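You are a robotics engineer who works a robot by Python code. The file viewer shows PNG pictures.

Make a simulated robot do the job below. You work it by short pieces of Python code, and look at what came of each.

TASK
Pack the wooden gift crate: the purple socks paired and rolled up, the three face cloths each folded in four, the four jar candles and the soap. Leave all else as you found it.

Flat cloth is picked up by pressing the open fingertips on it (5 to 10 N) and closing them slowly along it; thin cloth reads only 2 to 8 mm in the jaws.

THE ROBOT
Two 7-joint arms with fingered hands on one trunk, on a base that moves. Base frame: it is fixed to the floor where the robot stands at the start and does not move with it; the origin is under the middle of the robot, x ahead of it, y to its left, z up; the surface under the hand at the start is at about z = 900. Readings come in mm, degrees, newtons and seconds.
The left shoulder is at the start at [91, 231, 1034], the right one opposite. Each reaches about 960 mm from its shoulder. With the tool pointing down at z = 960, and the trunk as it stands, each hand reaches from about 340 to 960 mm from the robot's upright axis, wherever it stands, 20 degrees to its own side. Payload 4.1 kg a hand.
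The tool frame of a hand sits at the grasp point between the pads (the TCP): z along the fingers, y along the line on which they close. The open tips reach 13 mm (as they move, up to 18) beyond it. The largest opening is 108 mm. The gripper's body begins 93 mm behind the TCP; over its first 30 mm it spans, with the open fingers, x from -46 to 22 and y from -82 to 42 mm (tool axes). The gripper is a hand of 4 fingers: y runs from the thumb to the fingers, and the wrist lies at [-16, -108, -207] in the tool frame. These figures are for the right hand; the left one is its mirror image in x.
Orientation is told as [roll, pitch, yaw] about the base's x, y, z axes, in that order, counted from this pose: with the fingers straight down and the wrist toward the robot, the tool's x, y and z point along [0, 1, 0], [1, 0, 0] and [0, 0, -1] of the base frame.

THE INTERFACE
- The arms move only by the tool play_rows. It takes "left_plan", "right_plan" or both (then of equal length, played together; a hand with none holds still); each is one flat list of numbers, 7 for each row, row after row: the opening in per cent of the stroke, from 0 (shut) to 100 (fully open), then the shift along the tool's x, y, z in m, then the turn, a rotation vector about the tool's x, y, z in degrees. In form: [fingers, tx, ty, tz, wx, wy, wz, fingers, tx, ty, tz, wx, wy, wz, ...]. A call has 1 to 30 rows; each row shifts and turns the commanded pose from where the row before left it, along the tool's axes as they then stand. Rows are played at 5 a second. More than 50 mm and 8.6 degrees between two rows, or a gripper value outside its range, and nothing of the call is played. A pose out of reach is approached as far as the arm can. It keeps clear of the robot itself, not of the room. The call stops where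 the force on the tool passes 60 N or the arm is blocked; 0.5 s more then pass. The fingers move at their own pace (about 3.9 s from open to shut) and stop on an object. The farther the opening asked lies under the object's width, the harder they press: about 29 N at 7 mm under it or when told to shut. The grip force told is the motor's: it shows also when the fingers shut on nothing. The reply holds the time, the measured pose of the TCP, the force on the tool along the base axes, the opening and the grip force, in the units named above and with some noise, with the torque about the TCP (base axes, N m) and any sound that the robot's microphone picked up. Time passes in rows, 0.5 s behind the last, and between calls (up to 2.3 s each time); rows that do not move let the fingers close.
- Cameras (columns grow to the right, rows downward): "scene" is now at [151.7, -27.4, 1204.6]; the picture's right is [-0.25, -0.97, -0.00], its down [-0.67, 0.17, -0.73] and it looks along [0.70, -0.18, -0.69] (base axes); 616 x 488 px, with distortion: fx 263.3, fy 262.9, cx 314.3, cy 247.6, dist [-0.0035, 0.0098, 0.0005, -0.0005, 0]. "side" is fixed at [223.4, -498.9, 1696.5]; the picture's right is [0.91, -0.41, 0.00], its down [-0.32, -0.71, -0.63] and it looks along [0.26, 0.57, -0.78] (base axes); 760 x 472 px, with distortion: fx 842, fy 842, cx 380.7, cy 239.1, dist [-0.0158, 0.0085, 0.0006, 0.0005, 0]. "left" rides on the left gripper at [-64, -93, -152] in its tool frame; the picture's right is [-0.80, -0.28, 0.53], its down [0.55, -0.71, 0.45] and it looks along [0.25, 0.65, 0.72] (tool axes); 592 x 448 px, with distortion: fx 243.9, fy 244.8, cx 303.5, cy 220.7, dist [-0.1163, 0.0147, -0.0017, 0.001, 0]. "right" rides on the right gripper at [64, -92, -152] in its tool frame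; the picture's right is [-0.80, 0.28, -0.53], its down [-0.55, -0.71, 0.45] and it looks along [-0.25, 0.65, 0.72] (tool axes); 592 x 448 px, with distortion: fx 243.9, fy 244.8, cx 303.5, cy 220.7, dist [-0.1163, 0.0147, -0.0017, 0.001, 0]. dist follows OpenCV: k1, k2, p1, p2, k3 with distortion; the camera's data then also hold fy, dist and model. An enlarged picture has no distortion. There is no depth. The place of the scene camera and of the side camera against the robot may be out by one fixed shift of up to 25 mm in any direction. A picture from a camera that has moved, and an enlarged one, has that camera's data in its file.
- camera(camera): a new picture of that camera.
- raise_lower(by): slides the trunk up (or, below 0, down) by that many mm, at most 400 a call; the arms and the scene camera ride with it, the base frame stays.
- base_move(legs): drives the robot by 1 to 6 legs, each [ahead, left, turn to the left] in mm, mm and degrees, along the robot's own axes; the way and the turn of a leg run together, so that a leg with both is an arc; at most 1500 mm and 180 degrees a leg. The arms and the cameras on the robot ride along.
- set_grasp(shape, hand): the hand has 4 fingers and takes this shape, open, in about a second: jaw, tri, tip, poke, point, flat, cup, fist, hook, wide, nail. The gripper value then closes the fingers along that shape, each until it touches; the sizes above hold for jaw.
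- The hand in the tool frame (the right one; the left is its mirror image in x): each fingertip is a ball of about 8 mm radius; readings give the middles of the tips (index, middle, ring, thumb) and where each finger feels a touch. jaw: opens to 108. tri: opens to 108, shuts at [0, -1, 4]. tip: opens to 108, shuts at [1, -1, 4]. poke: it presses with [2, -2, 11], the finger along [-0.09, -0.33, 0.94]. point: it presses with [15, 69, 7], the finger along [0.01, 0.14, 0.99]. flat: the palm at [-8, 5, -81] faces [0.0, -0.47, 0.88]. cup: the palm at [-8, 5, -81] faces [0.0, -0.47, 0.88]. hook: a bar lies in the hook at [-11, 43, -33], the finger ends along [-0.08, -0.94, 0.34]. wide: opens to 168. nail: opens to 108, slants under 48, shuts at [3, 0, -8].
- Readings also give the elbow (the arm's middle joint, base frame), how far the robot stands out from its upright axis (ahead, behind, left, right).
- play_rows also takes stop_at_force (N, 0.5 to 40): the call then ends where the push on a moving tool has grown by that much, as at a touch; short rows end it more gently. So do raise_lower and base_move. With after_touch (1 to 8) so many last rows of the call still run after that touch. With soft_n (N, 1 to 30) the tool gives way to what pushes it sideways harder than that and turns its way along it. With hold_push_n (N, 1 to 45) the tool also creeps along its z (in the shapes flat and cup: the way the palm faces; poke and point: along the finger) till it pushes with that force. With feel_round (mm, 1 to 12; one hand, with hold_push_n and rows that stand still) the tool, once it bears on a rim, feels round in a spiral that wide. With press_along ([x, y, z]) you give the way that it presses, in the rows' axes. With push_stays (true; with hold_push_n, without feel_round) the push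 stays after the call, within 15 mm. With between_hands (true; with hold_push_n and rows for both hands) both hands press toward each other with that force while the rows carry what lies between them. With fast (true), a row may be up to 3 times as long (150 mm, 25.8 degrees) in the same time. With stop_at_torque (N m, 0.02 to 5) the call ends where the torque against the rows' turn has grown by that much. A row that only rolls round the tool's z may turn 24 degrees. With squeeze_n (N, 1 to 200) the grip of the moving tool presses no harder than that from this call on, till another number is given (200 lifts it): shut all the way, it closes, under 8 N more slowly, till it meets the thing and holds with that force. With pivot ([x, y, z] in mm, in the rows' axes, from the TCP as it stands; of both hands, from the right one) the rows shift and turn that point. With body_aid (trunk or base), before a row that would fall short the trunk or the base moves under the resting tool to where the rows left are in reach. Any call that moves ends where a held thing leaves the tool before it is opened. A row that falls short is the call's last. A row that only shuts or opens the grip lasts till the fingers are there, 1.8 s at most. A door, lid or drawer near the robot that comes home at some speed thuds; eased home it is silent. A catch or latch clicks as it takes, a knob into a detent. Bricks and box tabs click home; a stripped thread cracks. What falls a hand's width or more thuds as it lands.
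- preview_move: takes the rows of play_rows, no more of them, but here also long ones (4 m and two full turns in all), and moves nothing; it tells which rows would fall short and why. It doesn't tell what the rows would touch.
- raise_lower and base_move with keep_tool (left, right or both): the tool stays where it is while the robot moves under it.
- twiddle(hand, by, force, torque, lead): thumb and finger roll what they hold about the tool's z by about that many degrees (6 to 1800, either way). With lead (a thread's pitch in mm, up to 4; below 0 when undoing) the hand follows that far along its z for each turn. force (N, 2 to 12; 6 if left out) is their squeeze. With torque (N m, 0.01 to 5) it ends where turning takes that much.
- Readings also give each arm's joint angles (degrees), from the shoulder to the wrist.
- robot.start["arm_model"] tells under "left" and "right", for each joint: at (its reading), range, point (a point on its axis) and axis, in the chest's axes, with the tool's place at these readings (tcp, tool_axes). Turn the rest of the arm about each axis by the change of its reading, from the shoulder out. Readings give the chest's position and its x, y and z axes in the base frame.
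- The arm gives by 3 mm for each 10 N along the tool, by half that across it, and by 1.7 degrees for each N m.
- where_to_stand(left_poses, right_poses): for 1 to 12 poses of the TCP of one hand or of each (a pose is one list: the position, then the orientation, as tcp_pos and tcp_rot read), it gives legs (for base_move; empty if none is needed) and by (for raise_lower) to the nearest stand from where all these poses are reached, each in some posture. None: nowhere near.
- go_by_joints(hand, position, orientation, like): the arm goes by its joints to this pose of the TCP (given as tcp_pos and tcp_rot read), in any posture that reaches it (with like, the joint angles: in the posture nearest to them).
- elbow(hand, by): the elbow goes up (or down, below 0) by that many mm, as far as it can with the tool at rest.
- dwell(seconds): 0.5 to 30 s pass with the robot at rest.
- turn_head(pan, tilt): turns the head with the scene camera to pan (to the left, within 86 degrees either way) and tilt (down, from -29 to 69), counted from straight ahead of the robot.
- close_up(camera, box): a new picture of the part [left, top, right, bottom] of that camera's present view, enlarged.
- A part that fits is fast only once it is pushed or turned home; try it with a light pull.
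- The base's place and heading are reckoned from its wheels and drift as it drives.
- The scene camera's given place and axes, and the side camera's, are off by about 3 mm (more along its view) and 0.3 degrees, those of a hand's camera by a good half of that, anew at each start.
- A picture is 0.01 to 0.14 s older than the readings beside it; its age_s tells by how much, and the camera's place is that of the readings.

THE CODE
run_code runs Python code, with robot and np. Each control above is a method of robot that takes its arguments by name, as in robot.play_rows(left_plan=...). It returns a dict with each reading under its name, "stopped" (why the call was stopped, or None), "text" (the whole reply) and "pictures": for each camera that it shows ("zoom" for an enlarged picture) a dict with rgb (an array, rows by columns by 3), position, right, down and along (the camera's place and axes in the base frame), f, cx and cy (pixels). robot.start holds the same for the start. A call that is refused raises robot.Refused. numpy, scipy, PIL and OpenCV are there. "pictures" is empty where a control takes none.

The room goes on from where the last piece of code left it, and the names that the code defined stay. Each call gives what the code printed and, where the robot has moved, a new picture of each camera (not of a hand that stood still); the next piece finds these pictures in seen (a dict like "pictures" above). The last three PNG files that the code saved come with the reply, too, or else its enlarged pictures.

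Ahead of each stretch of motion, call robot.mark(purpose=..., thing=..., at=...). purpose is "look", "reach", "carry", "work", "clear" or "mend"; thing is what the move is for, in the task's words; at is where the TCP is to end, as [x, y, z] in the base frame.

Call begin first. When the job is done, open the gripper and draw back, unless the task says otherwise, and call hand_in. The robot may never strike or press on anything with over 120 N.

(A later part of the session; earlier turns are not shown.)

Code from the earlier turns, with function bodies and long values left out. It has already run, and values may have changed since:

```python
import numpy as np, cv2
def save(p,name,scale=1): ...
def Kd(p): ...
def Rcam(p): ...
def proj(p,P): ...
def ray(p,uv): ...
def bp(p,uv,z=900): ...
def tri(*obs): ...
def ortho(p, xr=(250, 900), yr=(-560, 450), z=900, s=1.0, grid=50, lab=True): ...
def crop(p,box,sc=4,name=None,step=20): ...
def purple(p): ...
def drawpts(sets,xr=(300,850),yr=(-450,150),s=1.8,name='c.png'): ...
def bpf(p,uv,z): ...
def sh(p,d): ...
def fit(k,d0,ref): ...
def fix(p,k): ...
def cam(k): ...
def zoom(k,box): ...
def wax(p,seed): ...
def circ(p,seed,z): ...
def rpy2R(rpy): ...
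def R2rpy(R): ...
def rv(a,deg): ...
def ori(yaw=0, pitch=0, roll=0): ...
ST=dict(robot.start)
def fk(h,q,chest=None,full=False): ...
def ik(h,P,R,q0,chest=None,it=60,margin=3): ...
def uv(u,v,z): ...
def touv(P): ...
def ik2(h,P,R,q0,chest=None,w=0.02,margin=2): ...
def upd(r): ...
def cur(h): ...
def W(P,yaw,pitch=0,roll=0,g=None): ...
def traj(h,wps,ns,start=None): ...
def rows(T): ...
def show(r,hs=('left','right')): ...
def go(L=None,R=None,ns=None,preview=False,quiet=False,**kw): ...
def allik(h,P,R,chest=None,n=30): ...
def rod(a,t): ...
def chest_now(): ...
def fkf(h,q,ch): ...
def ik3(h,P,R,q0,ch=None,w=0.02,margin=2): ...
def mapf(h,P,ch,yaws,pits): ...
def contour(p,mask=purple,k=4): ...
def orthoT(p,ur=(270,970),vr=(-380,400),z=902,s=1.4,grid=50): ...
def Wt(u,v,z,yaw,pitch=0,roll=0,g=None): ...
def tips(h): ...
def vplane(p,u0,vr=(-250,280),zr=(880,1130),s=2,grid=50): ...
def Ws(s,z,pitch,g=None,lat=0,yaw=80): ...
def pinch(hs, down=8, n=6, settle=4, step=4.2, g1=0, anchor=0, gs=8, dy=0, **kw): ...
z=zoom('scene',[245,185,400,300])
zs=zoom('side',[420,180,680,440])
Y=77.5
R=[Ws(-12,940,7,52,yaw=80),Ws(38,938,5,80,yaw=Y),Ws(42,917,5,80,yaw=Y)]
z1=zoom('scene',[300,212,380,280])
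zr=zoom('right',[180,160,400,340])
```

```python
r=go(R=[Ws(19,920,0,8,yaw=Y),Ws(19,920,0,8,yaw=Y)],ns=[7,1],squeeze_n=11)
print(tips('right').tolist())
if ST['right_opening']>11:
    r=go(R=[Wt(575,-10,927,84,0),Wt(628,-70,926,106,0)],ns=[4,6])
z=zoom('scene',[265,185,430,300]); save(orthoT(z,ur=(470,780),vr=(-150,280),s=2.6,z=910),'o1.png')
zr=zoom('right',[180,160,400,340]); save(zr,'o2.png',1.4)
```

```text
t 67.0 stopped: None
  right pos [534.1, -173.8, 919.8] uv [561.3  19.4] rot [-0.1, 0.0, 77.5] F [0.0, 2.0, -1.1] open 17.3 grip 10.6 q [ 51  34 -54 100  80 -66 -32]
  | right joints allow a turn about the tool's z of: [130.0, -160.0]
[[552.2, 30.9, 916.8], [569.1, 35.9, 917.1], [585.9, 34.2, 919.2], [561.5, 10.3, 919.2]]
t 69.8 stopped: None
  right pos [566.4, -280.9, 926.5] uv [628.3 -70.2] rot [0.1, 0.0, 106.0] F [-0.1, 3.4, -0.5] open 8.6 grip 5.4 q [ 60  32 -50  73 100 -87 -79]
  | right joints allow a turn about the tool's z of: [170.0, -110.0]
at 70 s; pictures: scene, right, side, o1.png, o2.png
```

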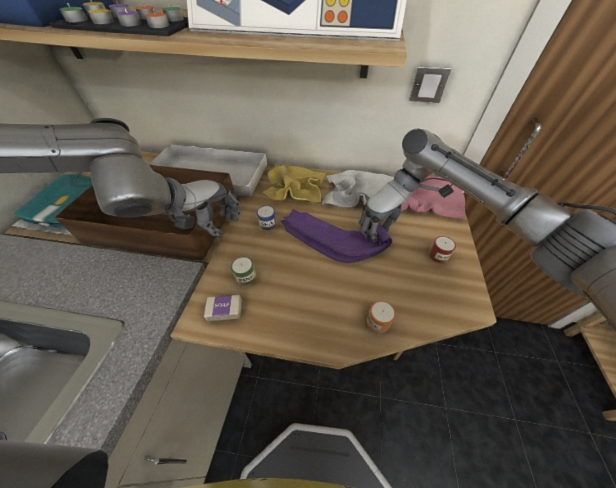

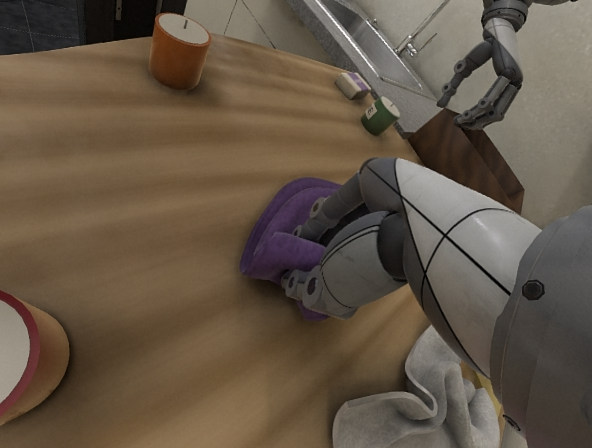

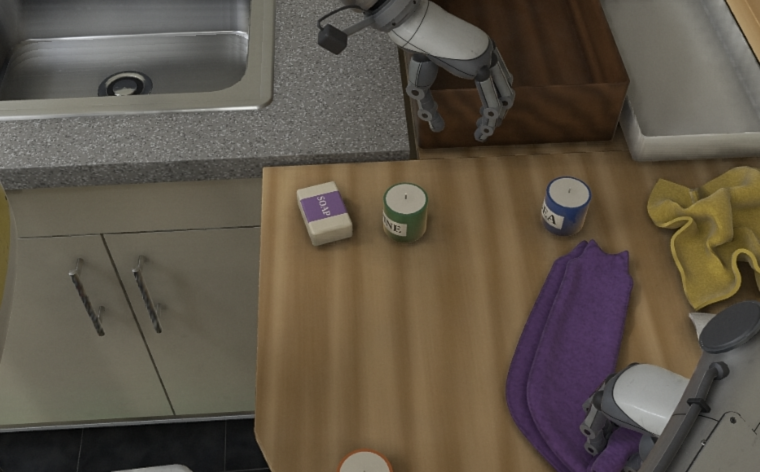

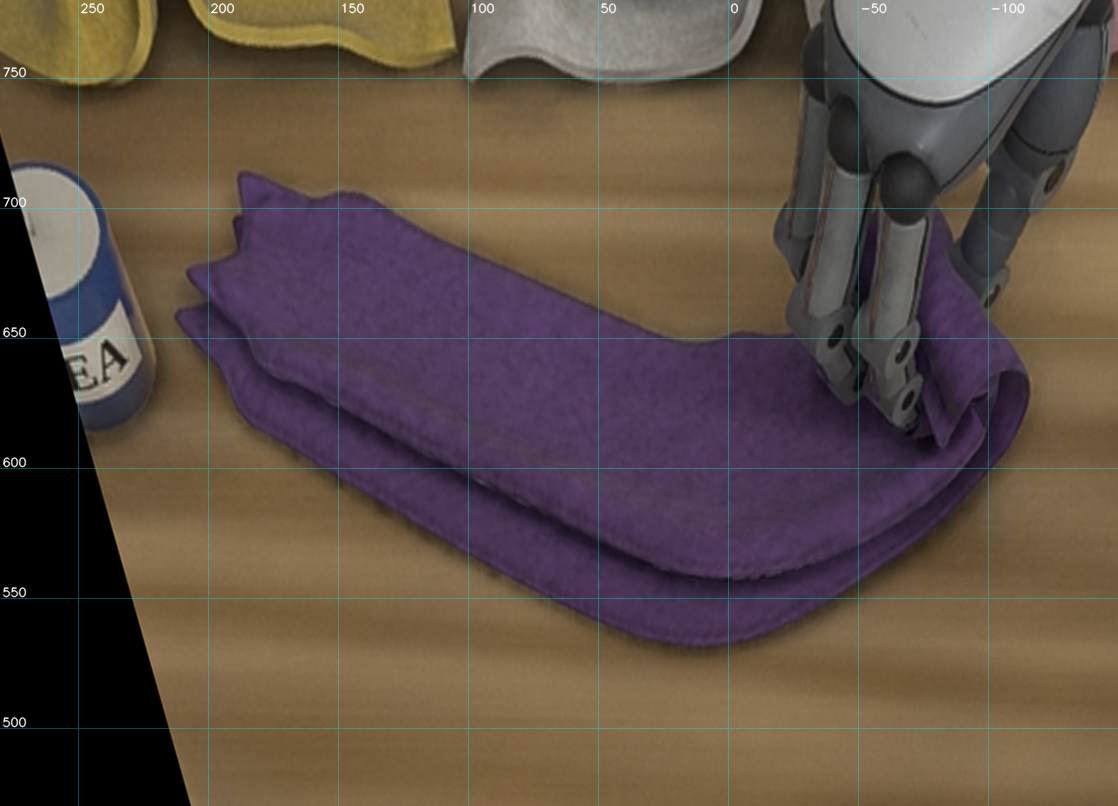

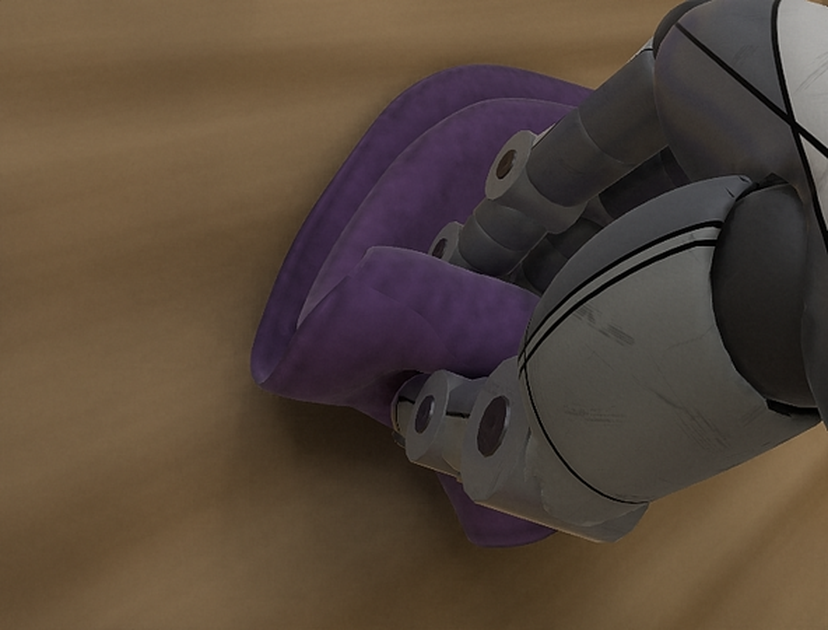

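```python
def TF(O,ang,T,F,g=None):
    # thumb and finger tips (s,z) in the upright plane through O (u,v) with heading ang (table degrees)
    T=np.array(T,float);F=np.array(F,float); d=F-T; pit=np.degrees(np.arctan2(d[1],d[0]))+1
    gg=(np.linalg.norm(d)-16.5)/1.07 if g is None else g
    m=(T+F)/2-3.3*np.array([np.sin(np.radians(pit)),-np.cos(np.radians(pit))])
    a=np.radians(ang); return Wt(O[0]+m[0]*np.cos(a),O[1]+m[0]*np.sin(a),m[1],ang-20,pit,0,gg)
R=[Wt(624,-64,934,101,-22,0,0),Wt(618,-53,938,94,-47,0,0),Wt(613,-41,934,88,-70,0,0)]
go(R=R,ns=[4,4,5],preview=True)
```

```text
right max step 3.6 max turn 7.4
every row is in reach
right fingertips at the last pose, as now bent (base frame): [[553.0, -247.0, 921.0], [572.0, -247.0, 920.0], [589.0, -247.0, 927.0], [561.0, -253.0, 941.0]]
at 70 s; pictures: scene, side
```

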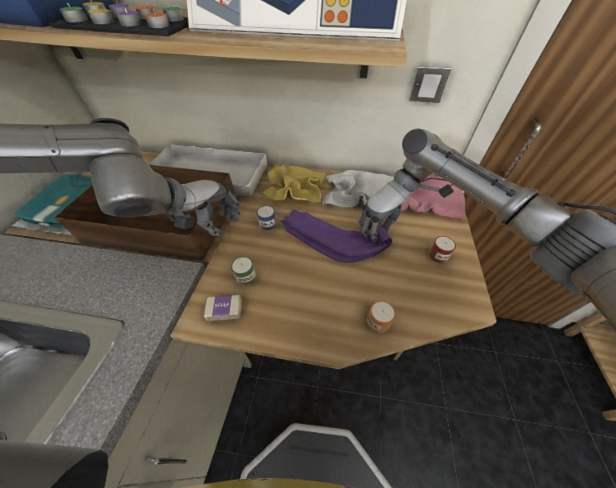

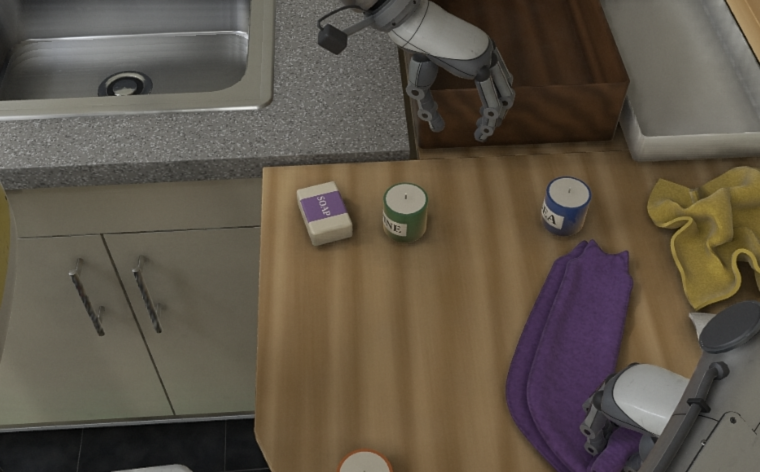

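```python
r=go(R=R,ns=[4,4,5],squeeze_n=11)
print(tips('right').tolist())
z1=zoom('scene',[320,205,410,278]); save(z1,'o1.png',1.5)
zr=zoom('right',[180,160,420,360]); save(zr,'o2.png',1.4)
```

```text
t 73.0 stopped: None
  right pos [562.1, -246.3, 937.5] uv [612.4 -39.2] rot [-0.9, 69.6, 87.2] F [-3.1, 2.6, 6.9] open 3.4 grip 11.3 q [  72   14  -84   78   60 -105  -26]
  | right joints allow a turn about the tool's z of: [90.0, -40.0]
[[605.2, -43.0, 929.1], [622.1, -36.6, 929.2], [637.1, -30.2, 932.6], [613.5, -46.0, 946.9]]
at 74 s; pictures: scene, right, side, o1.png, o2.png
```

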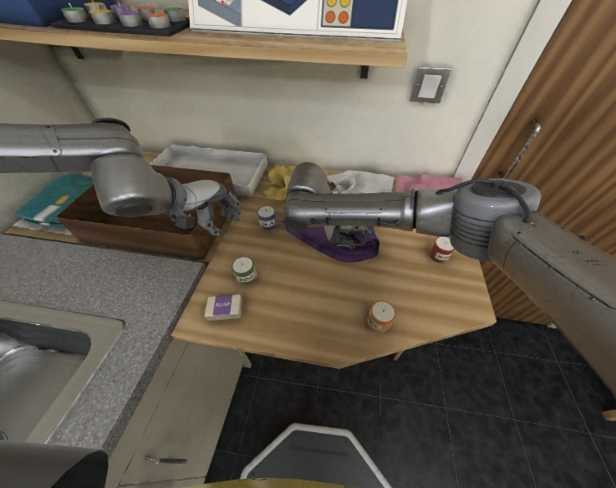

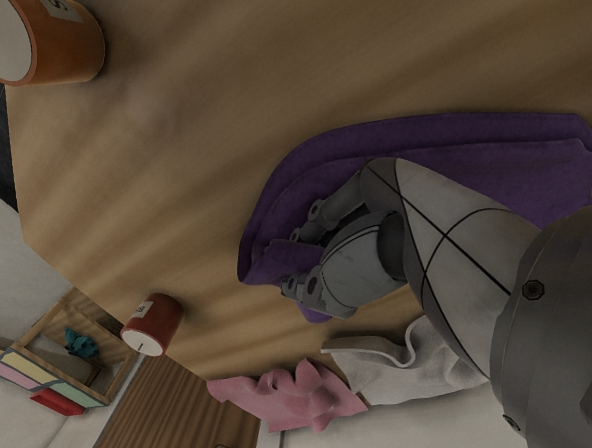

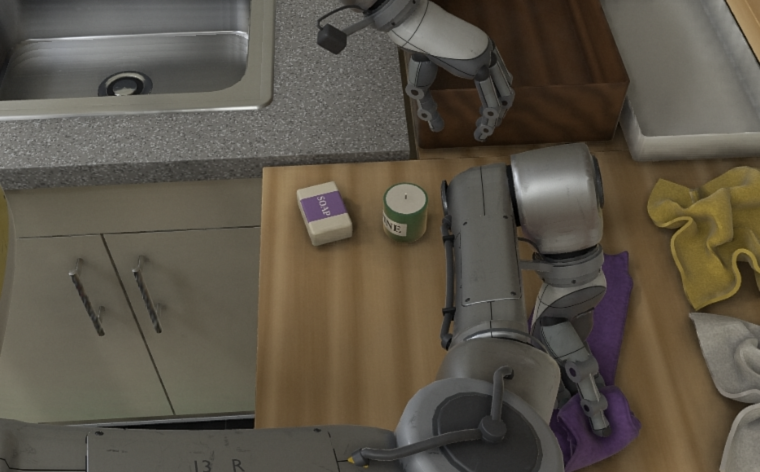

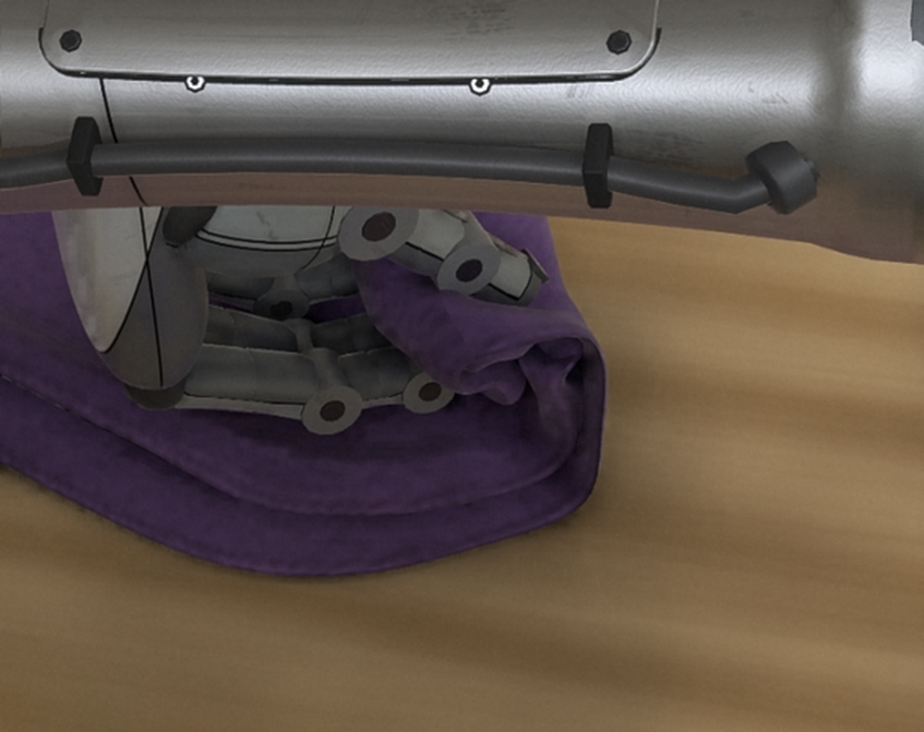

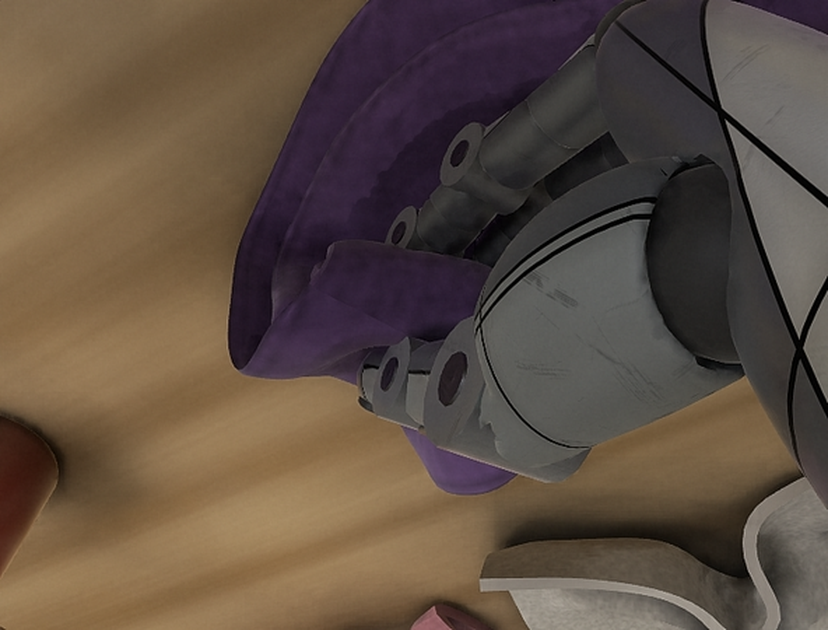

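```python
O=(613.5,-46)
R=[TF(O,107,(0,949),(12,931),g=7),TF(O,106,(2,944),(32,927)),TF(O,105,(6,938),(58,928)),TF(O,103,(15,934),(78,933)),TF(O,101,(38,932),(103,936))]
r=go(R=R,ns=[2,5,4,3,4])
print(tips('right').tolist())
z1=zoom('scene',[305,200,405,280]); save(z1,'o1.png',1.5)
zr=zoom('right',[180,160,420,380]); save(zr,'o2.png',1.4)
save(orthoT(zoom('scene',[265,185,430,300]),ur=(470,780),vr=(-150,280),s=2.6,z=910),'o3.png')
```

```text
Traceback (most recent call last):
  File "code42", line 4, in <module>
    r=go(R=R,ns=[2,5,4,3,4])
  File "code10", line 49, in go
    assert preview or kw.get('fast') or (ms<=50 and mr<=8.6),(h,ms,mr)
           ^^^^^^^^^^^^^^^^^^^^^^^^^^^^^^^^^^^^^^^^^^^^^^^^^
AssertionError: ('right', np.float64(7.86767409420991), np.float64(8.725814059874853))
at 74 s; pictures: none, as the robot has not moved
```

```python
r=go(R=R,ns=[2,6,4,3,4])
print(tips('right').tolist())
z1=zoom('scene',[305,200,405,280]); save(z1,'o1.png',1.5)
zr=zoom('right',[180,160,420,380]); save(zr,'o2.png',1.4)
save(orthoT(zoom('scene',[265,185,430,300]),ur=(470,780),vr=(-150,280),s=2.6,z=910),'o3.png')
```

```text
t 78.8 stopped: None
  right pos [571.7, -185.9, 933.0] uv [600.8  20.8] rot [0.2, -3.8, 81.0] F [-1.1, -0.1, -0.3] open 47.9 grip 0.0 q [ 53  30 -48  89  87 -70 -44]
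  | right joints allow a turn about the tool's z of: [140.0, -140.0]
[[585.0, 50.3, 931.1], [604.7, 54.3, 930.3], [622.6, 57.5, 935.1], [609.6, -11.5, 928.0]]
at 79 s; pictures: scene, right, side, o1.png, o2.png, o3.png
```

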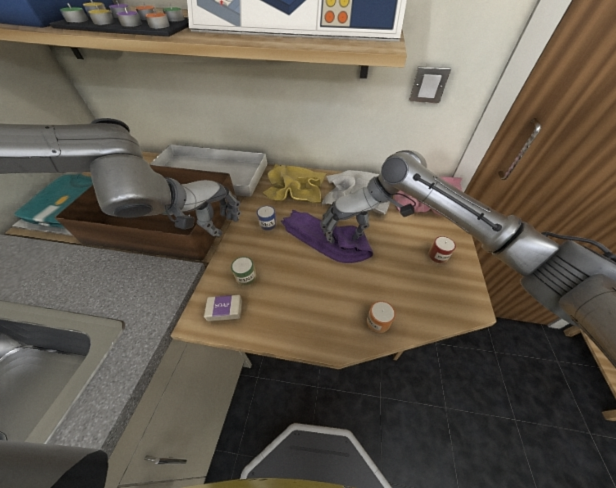

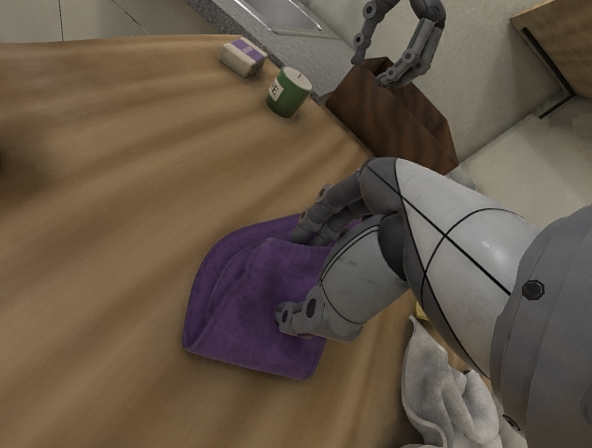

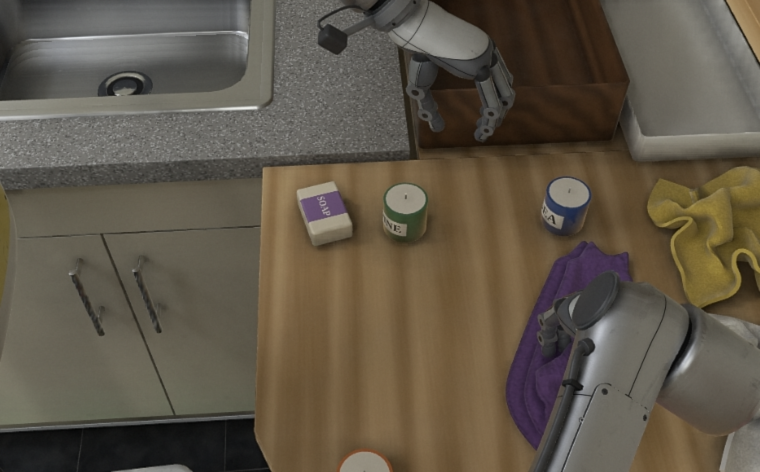

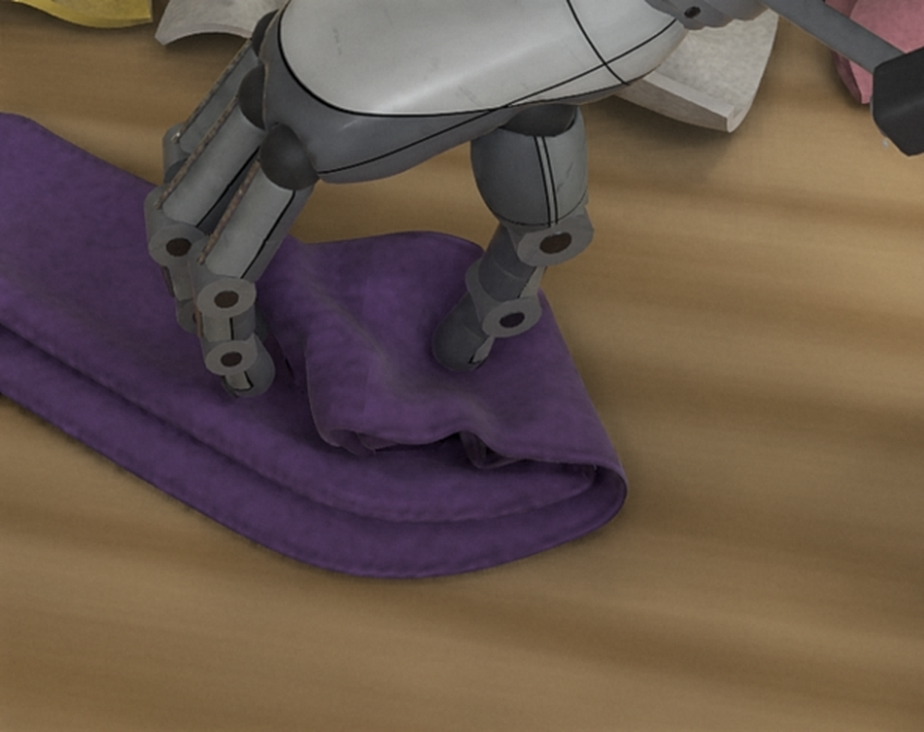

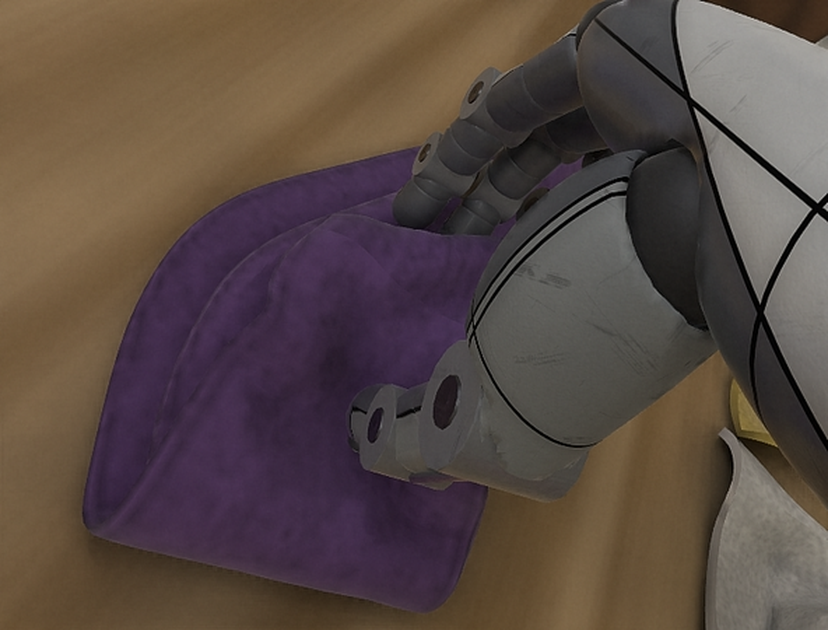

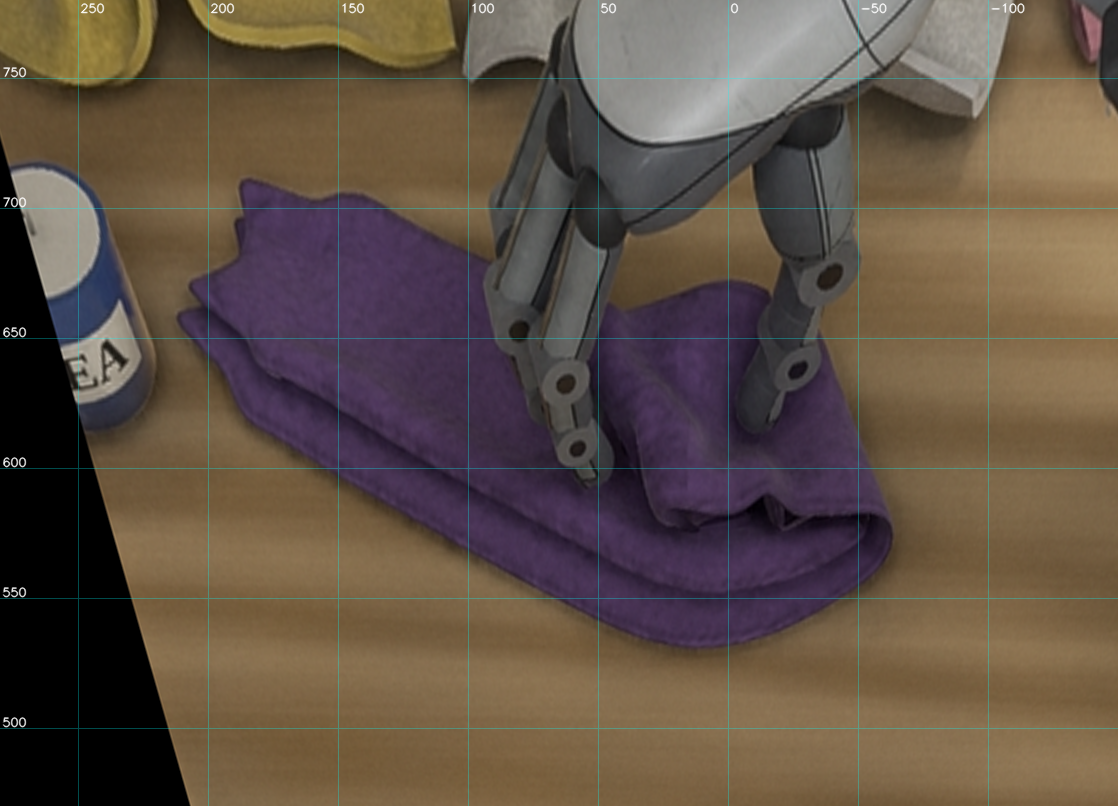

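```python
O=(615,-47); A=100
R=[TF(O,A,(28,945),(103,936)),TF(O,A,(-10,936),(100,927)),TF(O,A,(-12,911),(98,920))]
r=go(R=R,ns=[3,6,3],quiet=True)
print(tips('right').tolist())
R=[TF(O,A,(-8,912),(50,920)),TF(O,A,(-4,915),(30,921),g=0),TF(O,A,(-4,915),(30,921),g=0)]
r=go(R=R,ns=[9,7,1],squeeze_n=11)
print(tips('right').tolist())
z1=zoom('scene',[315,200,405,280]); save(z1,'o1.png',1.5)
zr=zoom('right',[180,160,420,380]); save(zr,'o2.png',1.4)
save(orthoT(zoom('scene',[265,185,430,300]),ur=(470,780),vr=(-150,280),s=2.6,z=910),'o3.png')
```

```text
[[590.9, 43.3, 919.0], [607.4, 48.8, 919.2], [625.9, 50.0, 923.6], [622.2, -51.7, 910.5]]
t 86.1 stopped: None
  right pos [563.1, -241.8, 921.3] uv [611.8 -34.6] rot [0.0, -10.7, 79.8] F [1.2, 3.1, -0.8] open 0.0 grip 10.1 q [ 48  35 -43  87  96 -69 -55]
  | right joints allow a turn about the tool's z of: [150.0, -130.0]
[[602.3, -29.5, 917.7], [619.5, -26.8, 916.8], [638.9, -28.7, 921.4], [616.0, -50.1, 913.4]]
at 87 s; pictures: scene, right, side, o1.png, o2.png, o3.png
```

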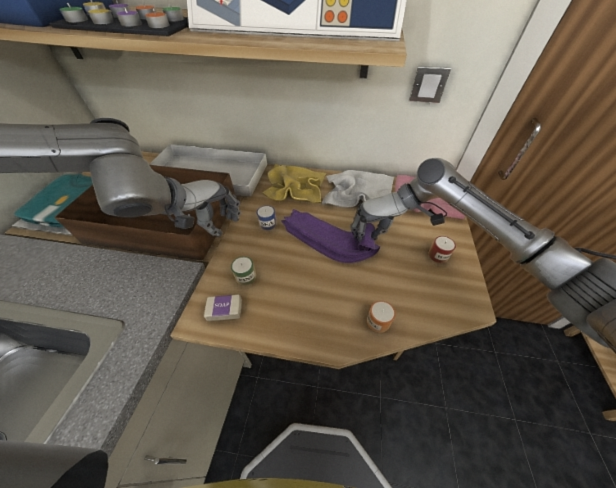

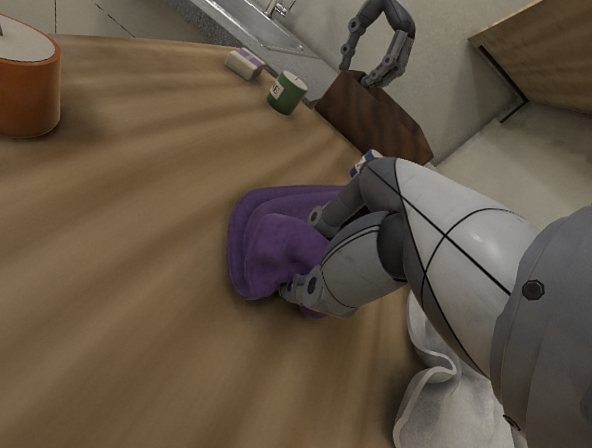

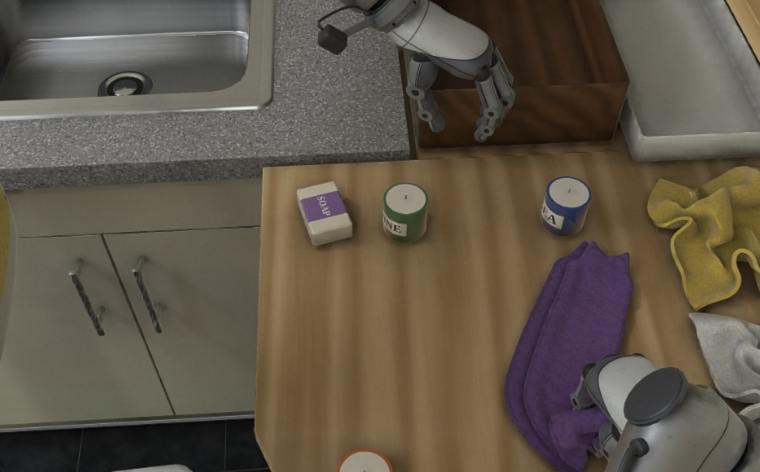

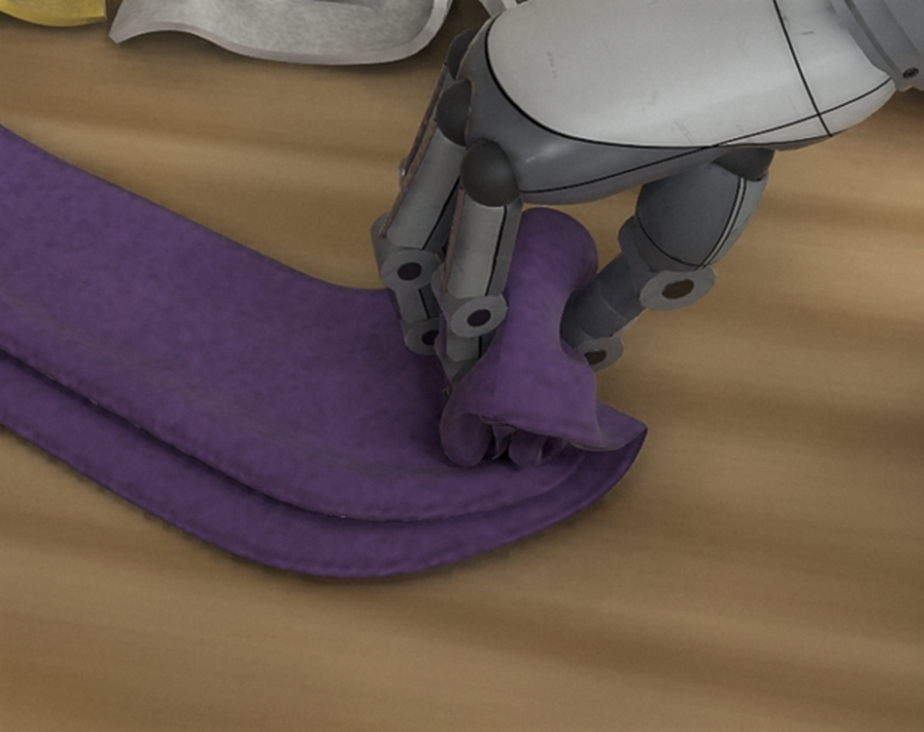

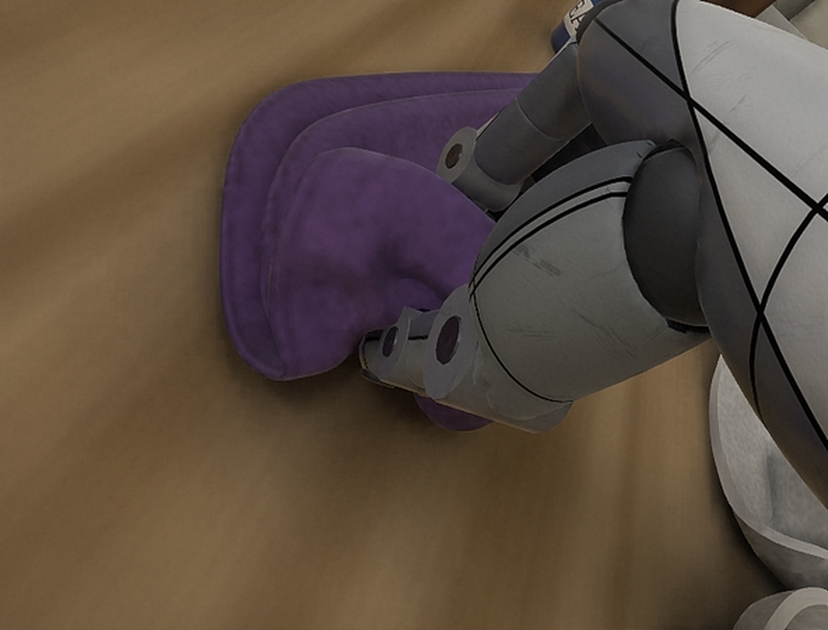

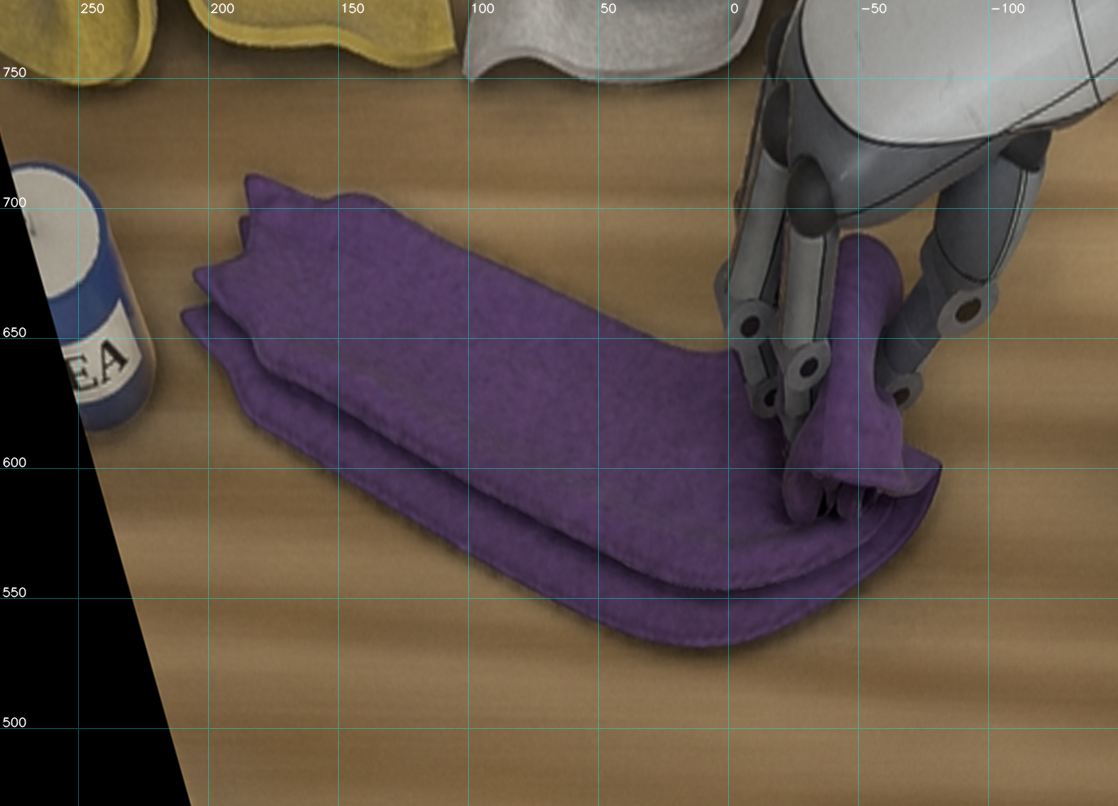

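```python
R=[Wt(608,-27,934,73,-14),Wt(601,-14,941,61,-40),Wt(593,2,938,49,-62)]
go(R=R,ns=[5,5,5],preview=True)
```

```text
right max step 4.8 max turn 6.8
every row is in reach
right fingertips at the last pose, as now bent (base frame): [[550.0, -196.0, 930.0], [564.0, -208.0, 929.0], [579.0, -220.0, 937.0], [552.0, -208.0, 948.0]]
at 87 s; pictures: scene, side
```

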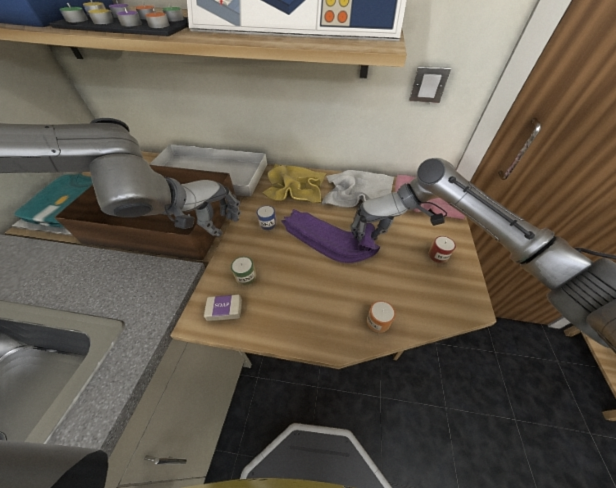

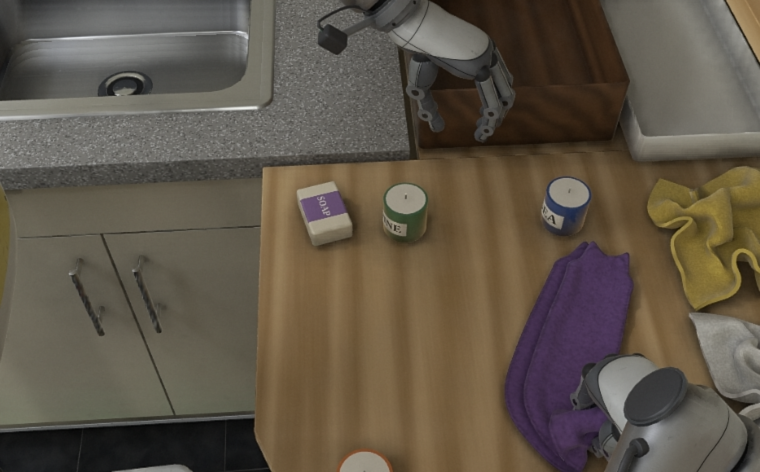

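```python
r=go(R=R,ns=[5,5,5])
print(tips('right').tolist())
z1=zoom('scene',[305,200,405,280]); save(z1,'o1.png',1.5)
zr=zoom('right',[180,160,420,380]); save(zr,'o2.png',1.4)
```

```text
t 90.3 stopped: None
  right pos [558.2, -201.5, 937.7] uv [593.5   1.6] rot [-0.3, 61.8, 48.8] F [-1.1, 1.7, -4.4] open 0.0 grip 10.9 q [  76    8  -78   57   77 -103   -2]
  | right joints allow a turn about the tool's z of: [100.0, -20.0]
[[583.5, 2.2, 930.9], [601.2, -3.1, 930.7], [619.5, -9.3, 936.6], [589.1, -9.5, 948.2]]
at 90 s; pictures: scene, right, side, o1.png, o2.png
```

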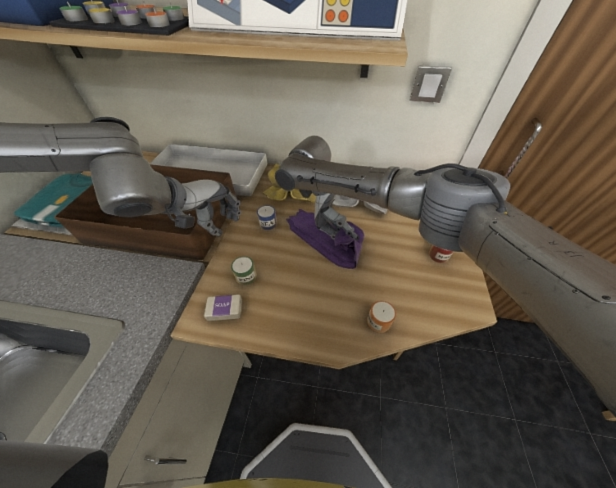

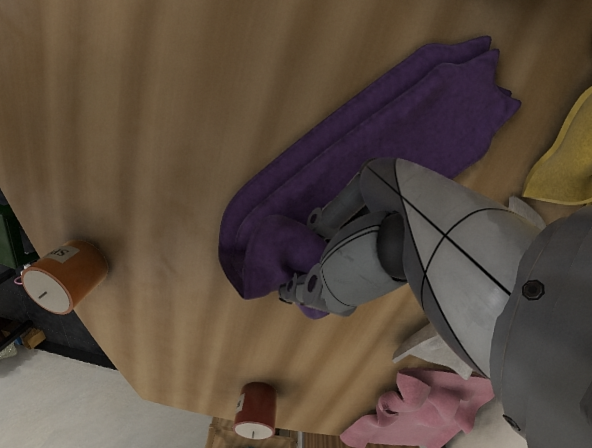

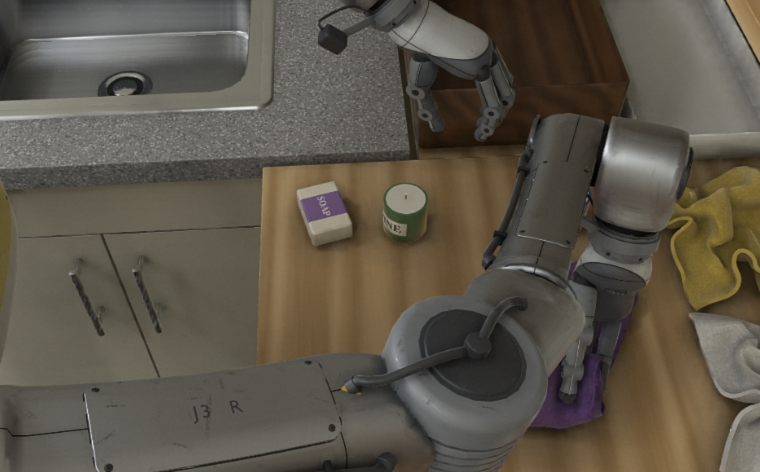

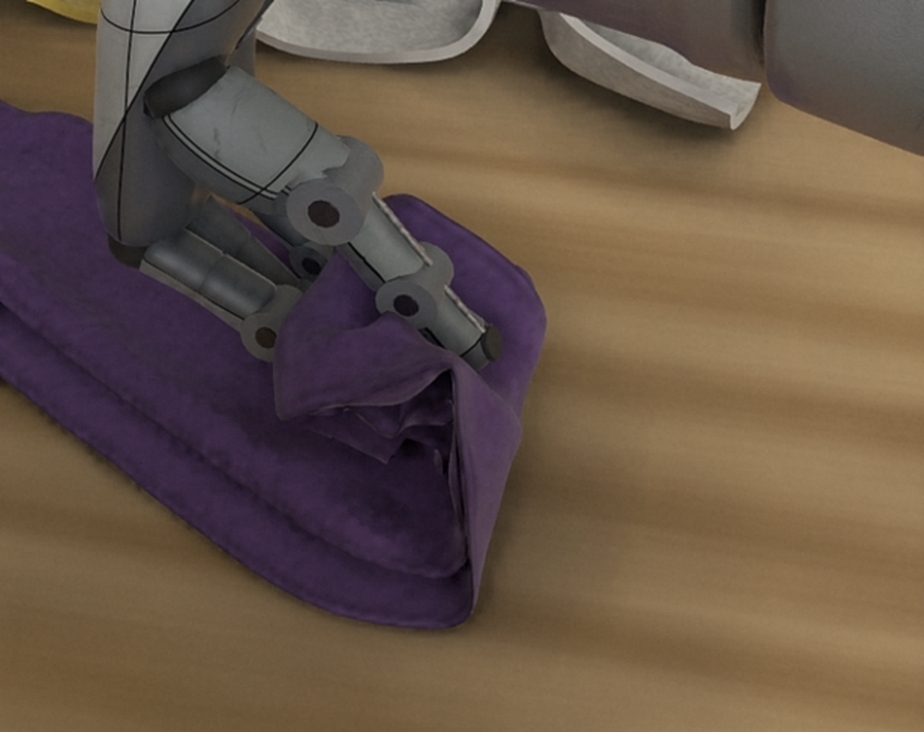

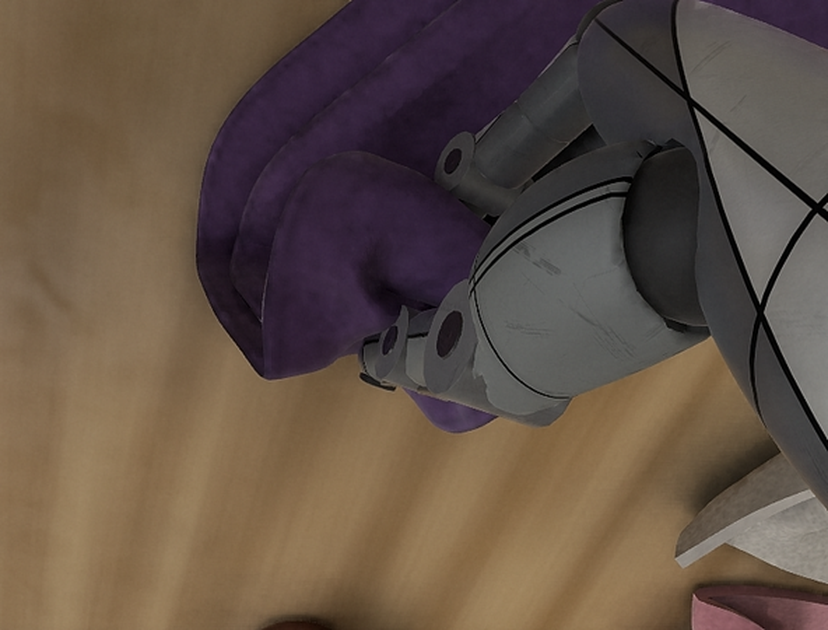

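```python
O=(589.5,-9); A=68
R=[TF(O,A,(1,950),(14,932),g=7),TF(O,A,(3,946),(34,928)),TF(O,A,(6,940),(60,928)),TF(O,A,(8,936),(82,931))]
r=go(R=R,ns=[2,5,4,4])
print(tips('right').tolist())
z1=zoom('scene',[295,200,395,280]); save(z1,'o1.png',1.5)
zr=zoom('right',[180,160,420,380]); save(zr,'o2.png',1.4)
save(orthoT(zoom('scene',[265,185,430,300]),ur=(470,780),vr=(-150,280),s=2.6,z=915),'o3.png')
```

```text
t 93.8 stopped: None
  right pos [581.0, -176.2, 936.6] uv [606.2  33.1] rot [0.2, 3.2, 48.1] F [-1.3, -0.7, -1.0] open 55.8 grip 0.0 q [ 56  34 -61 100  62 -60   6]
  | right joints allow a turn about the tool's z of: [100.0, -170.0]
[[611.0, 69.6, 931.7], [628.4, 63.1, 931.0], [645.8, 56.9, 933.6], [595.8, -2.9, 936.1]]
at 96 s; pictures: scene, right, side, o1.png, o2.png, o3.png
```

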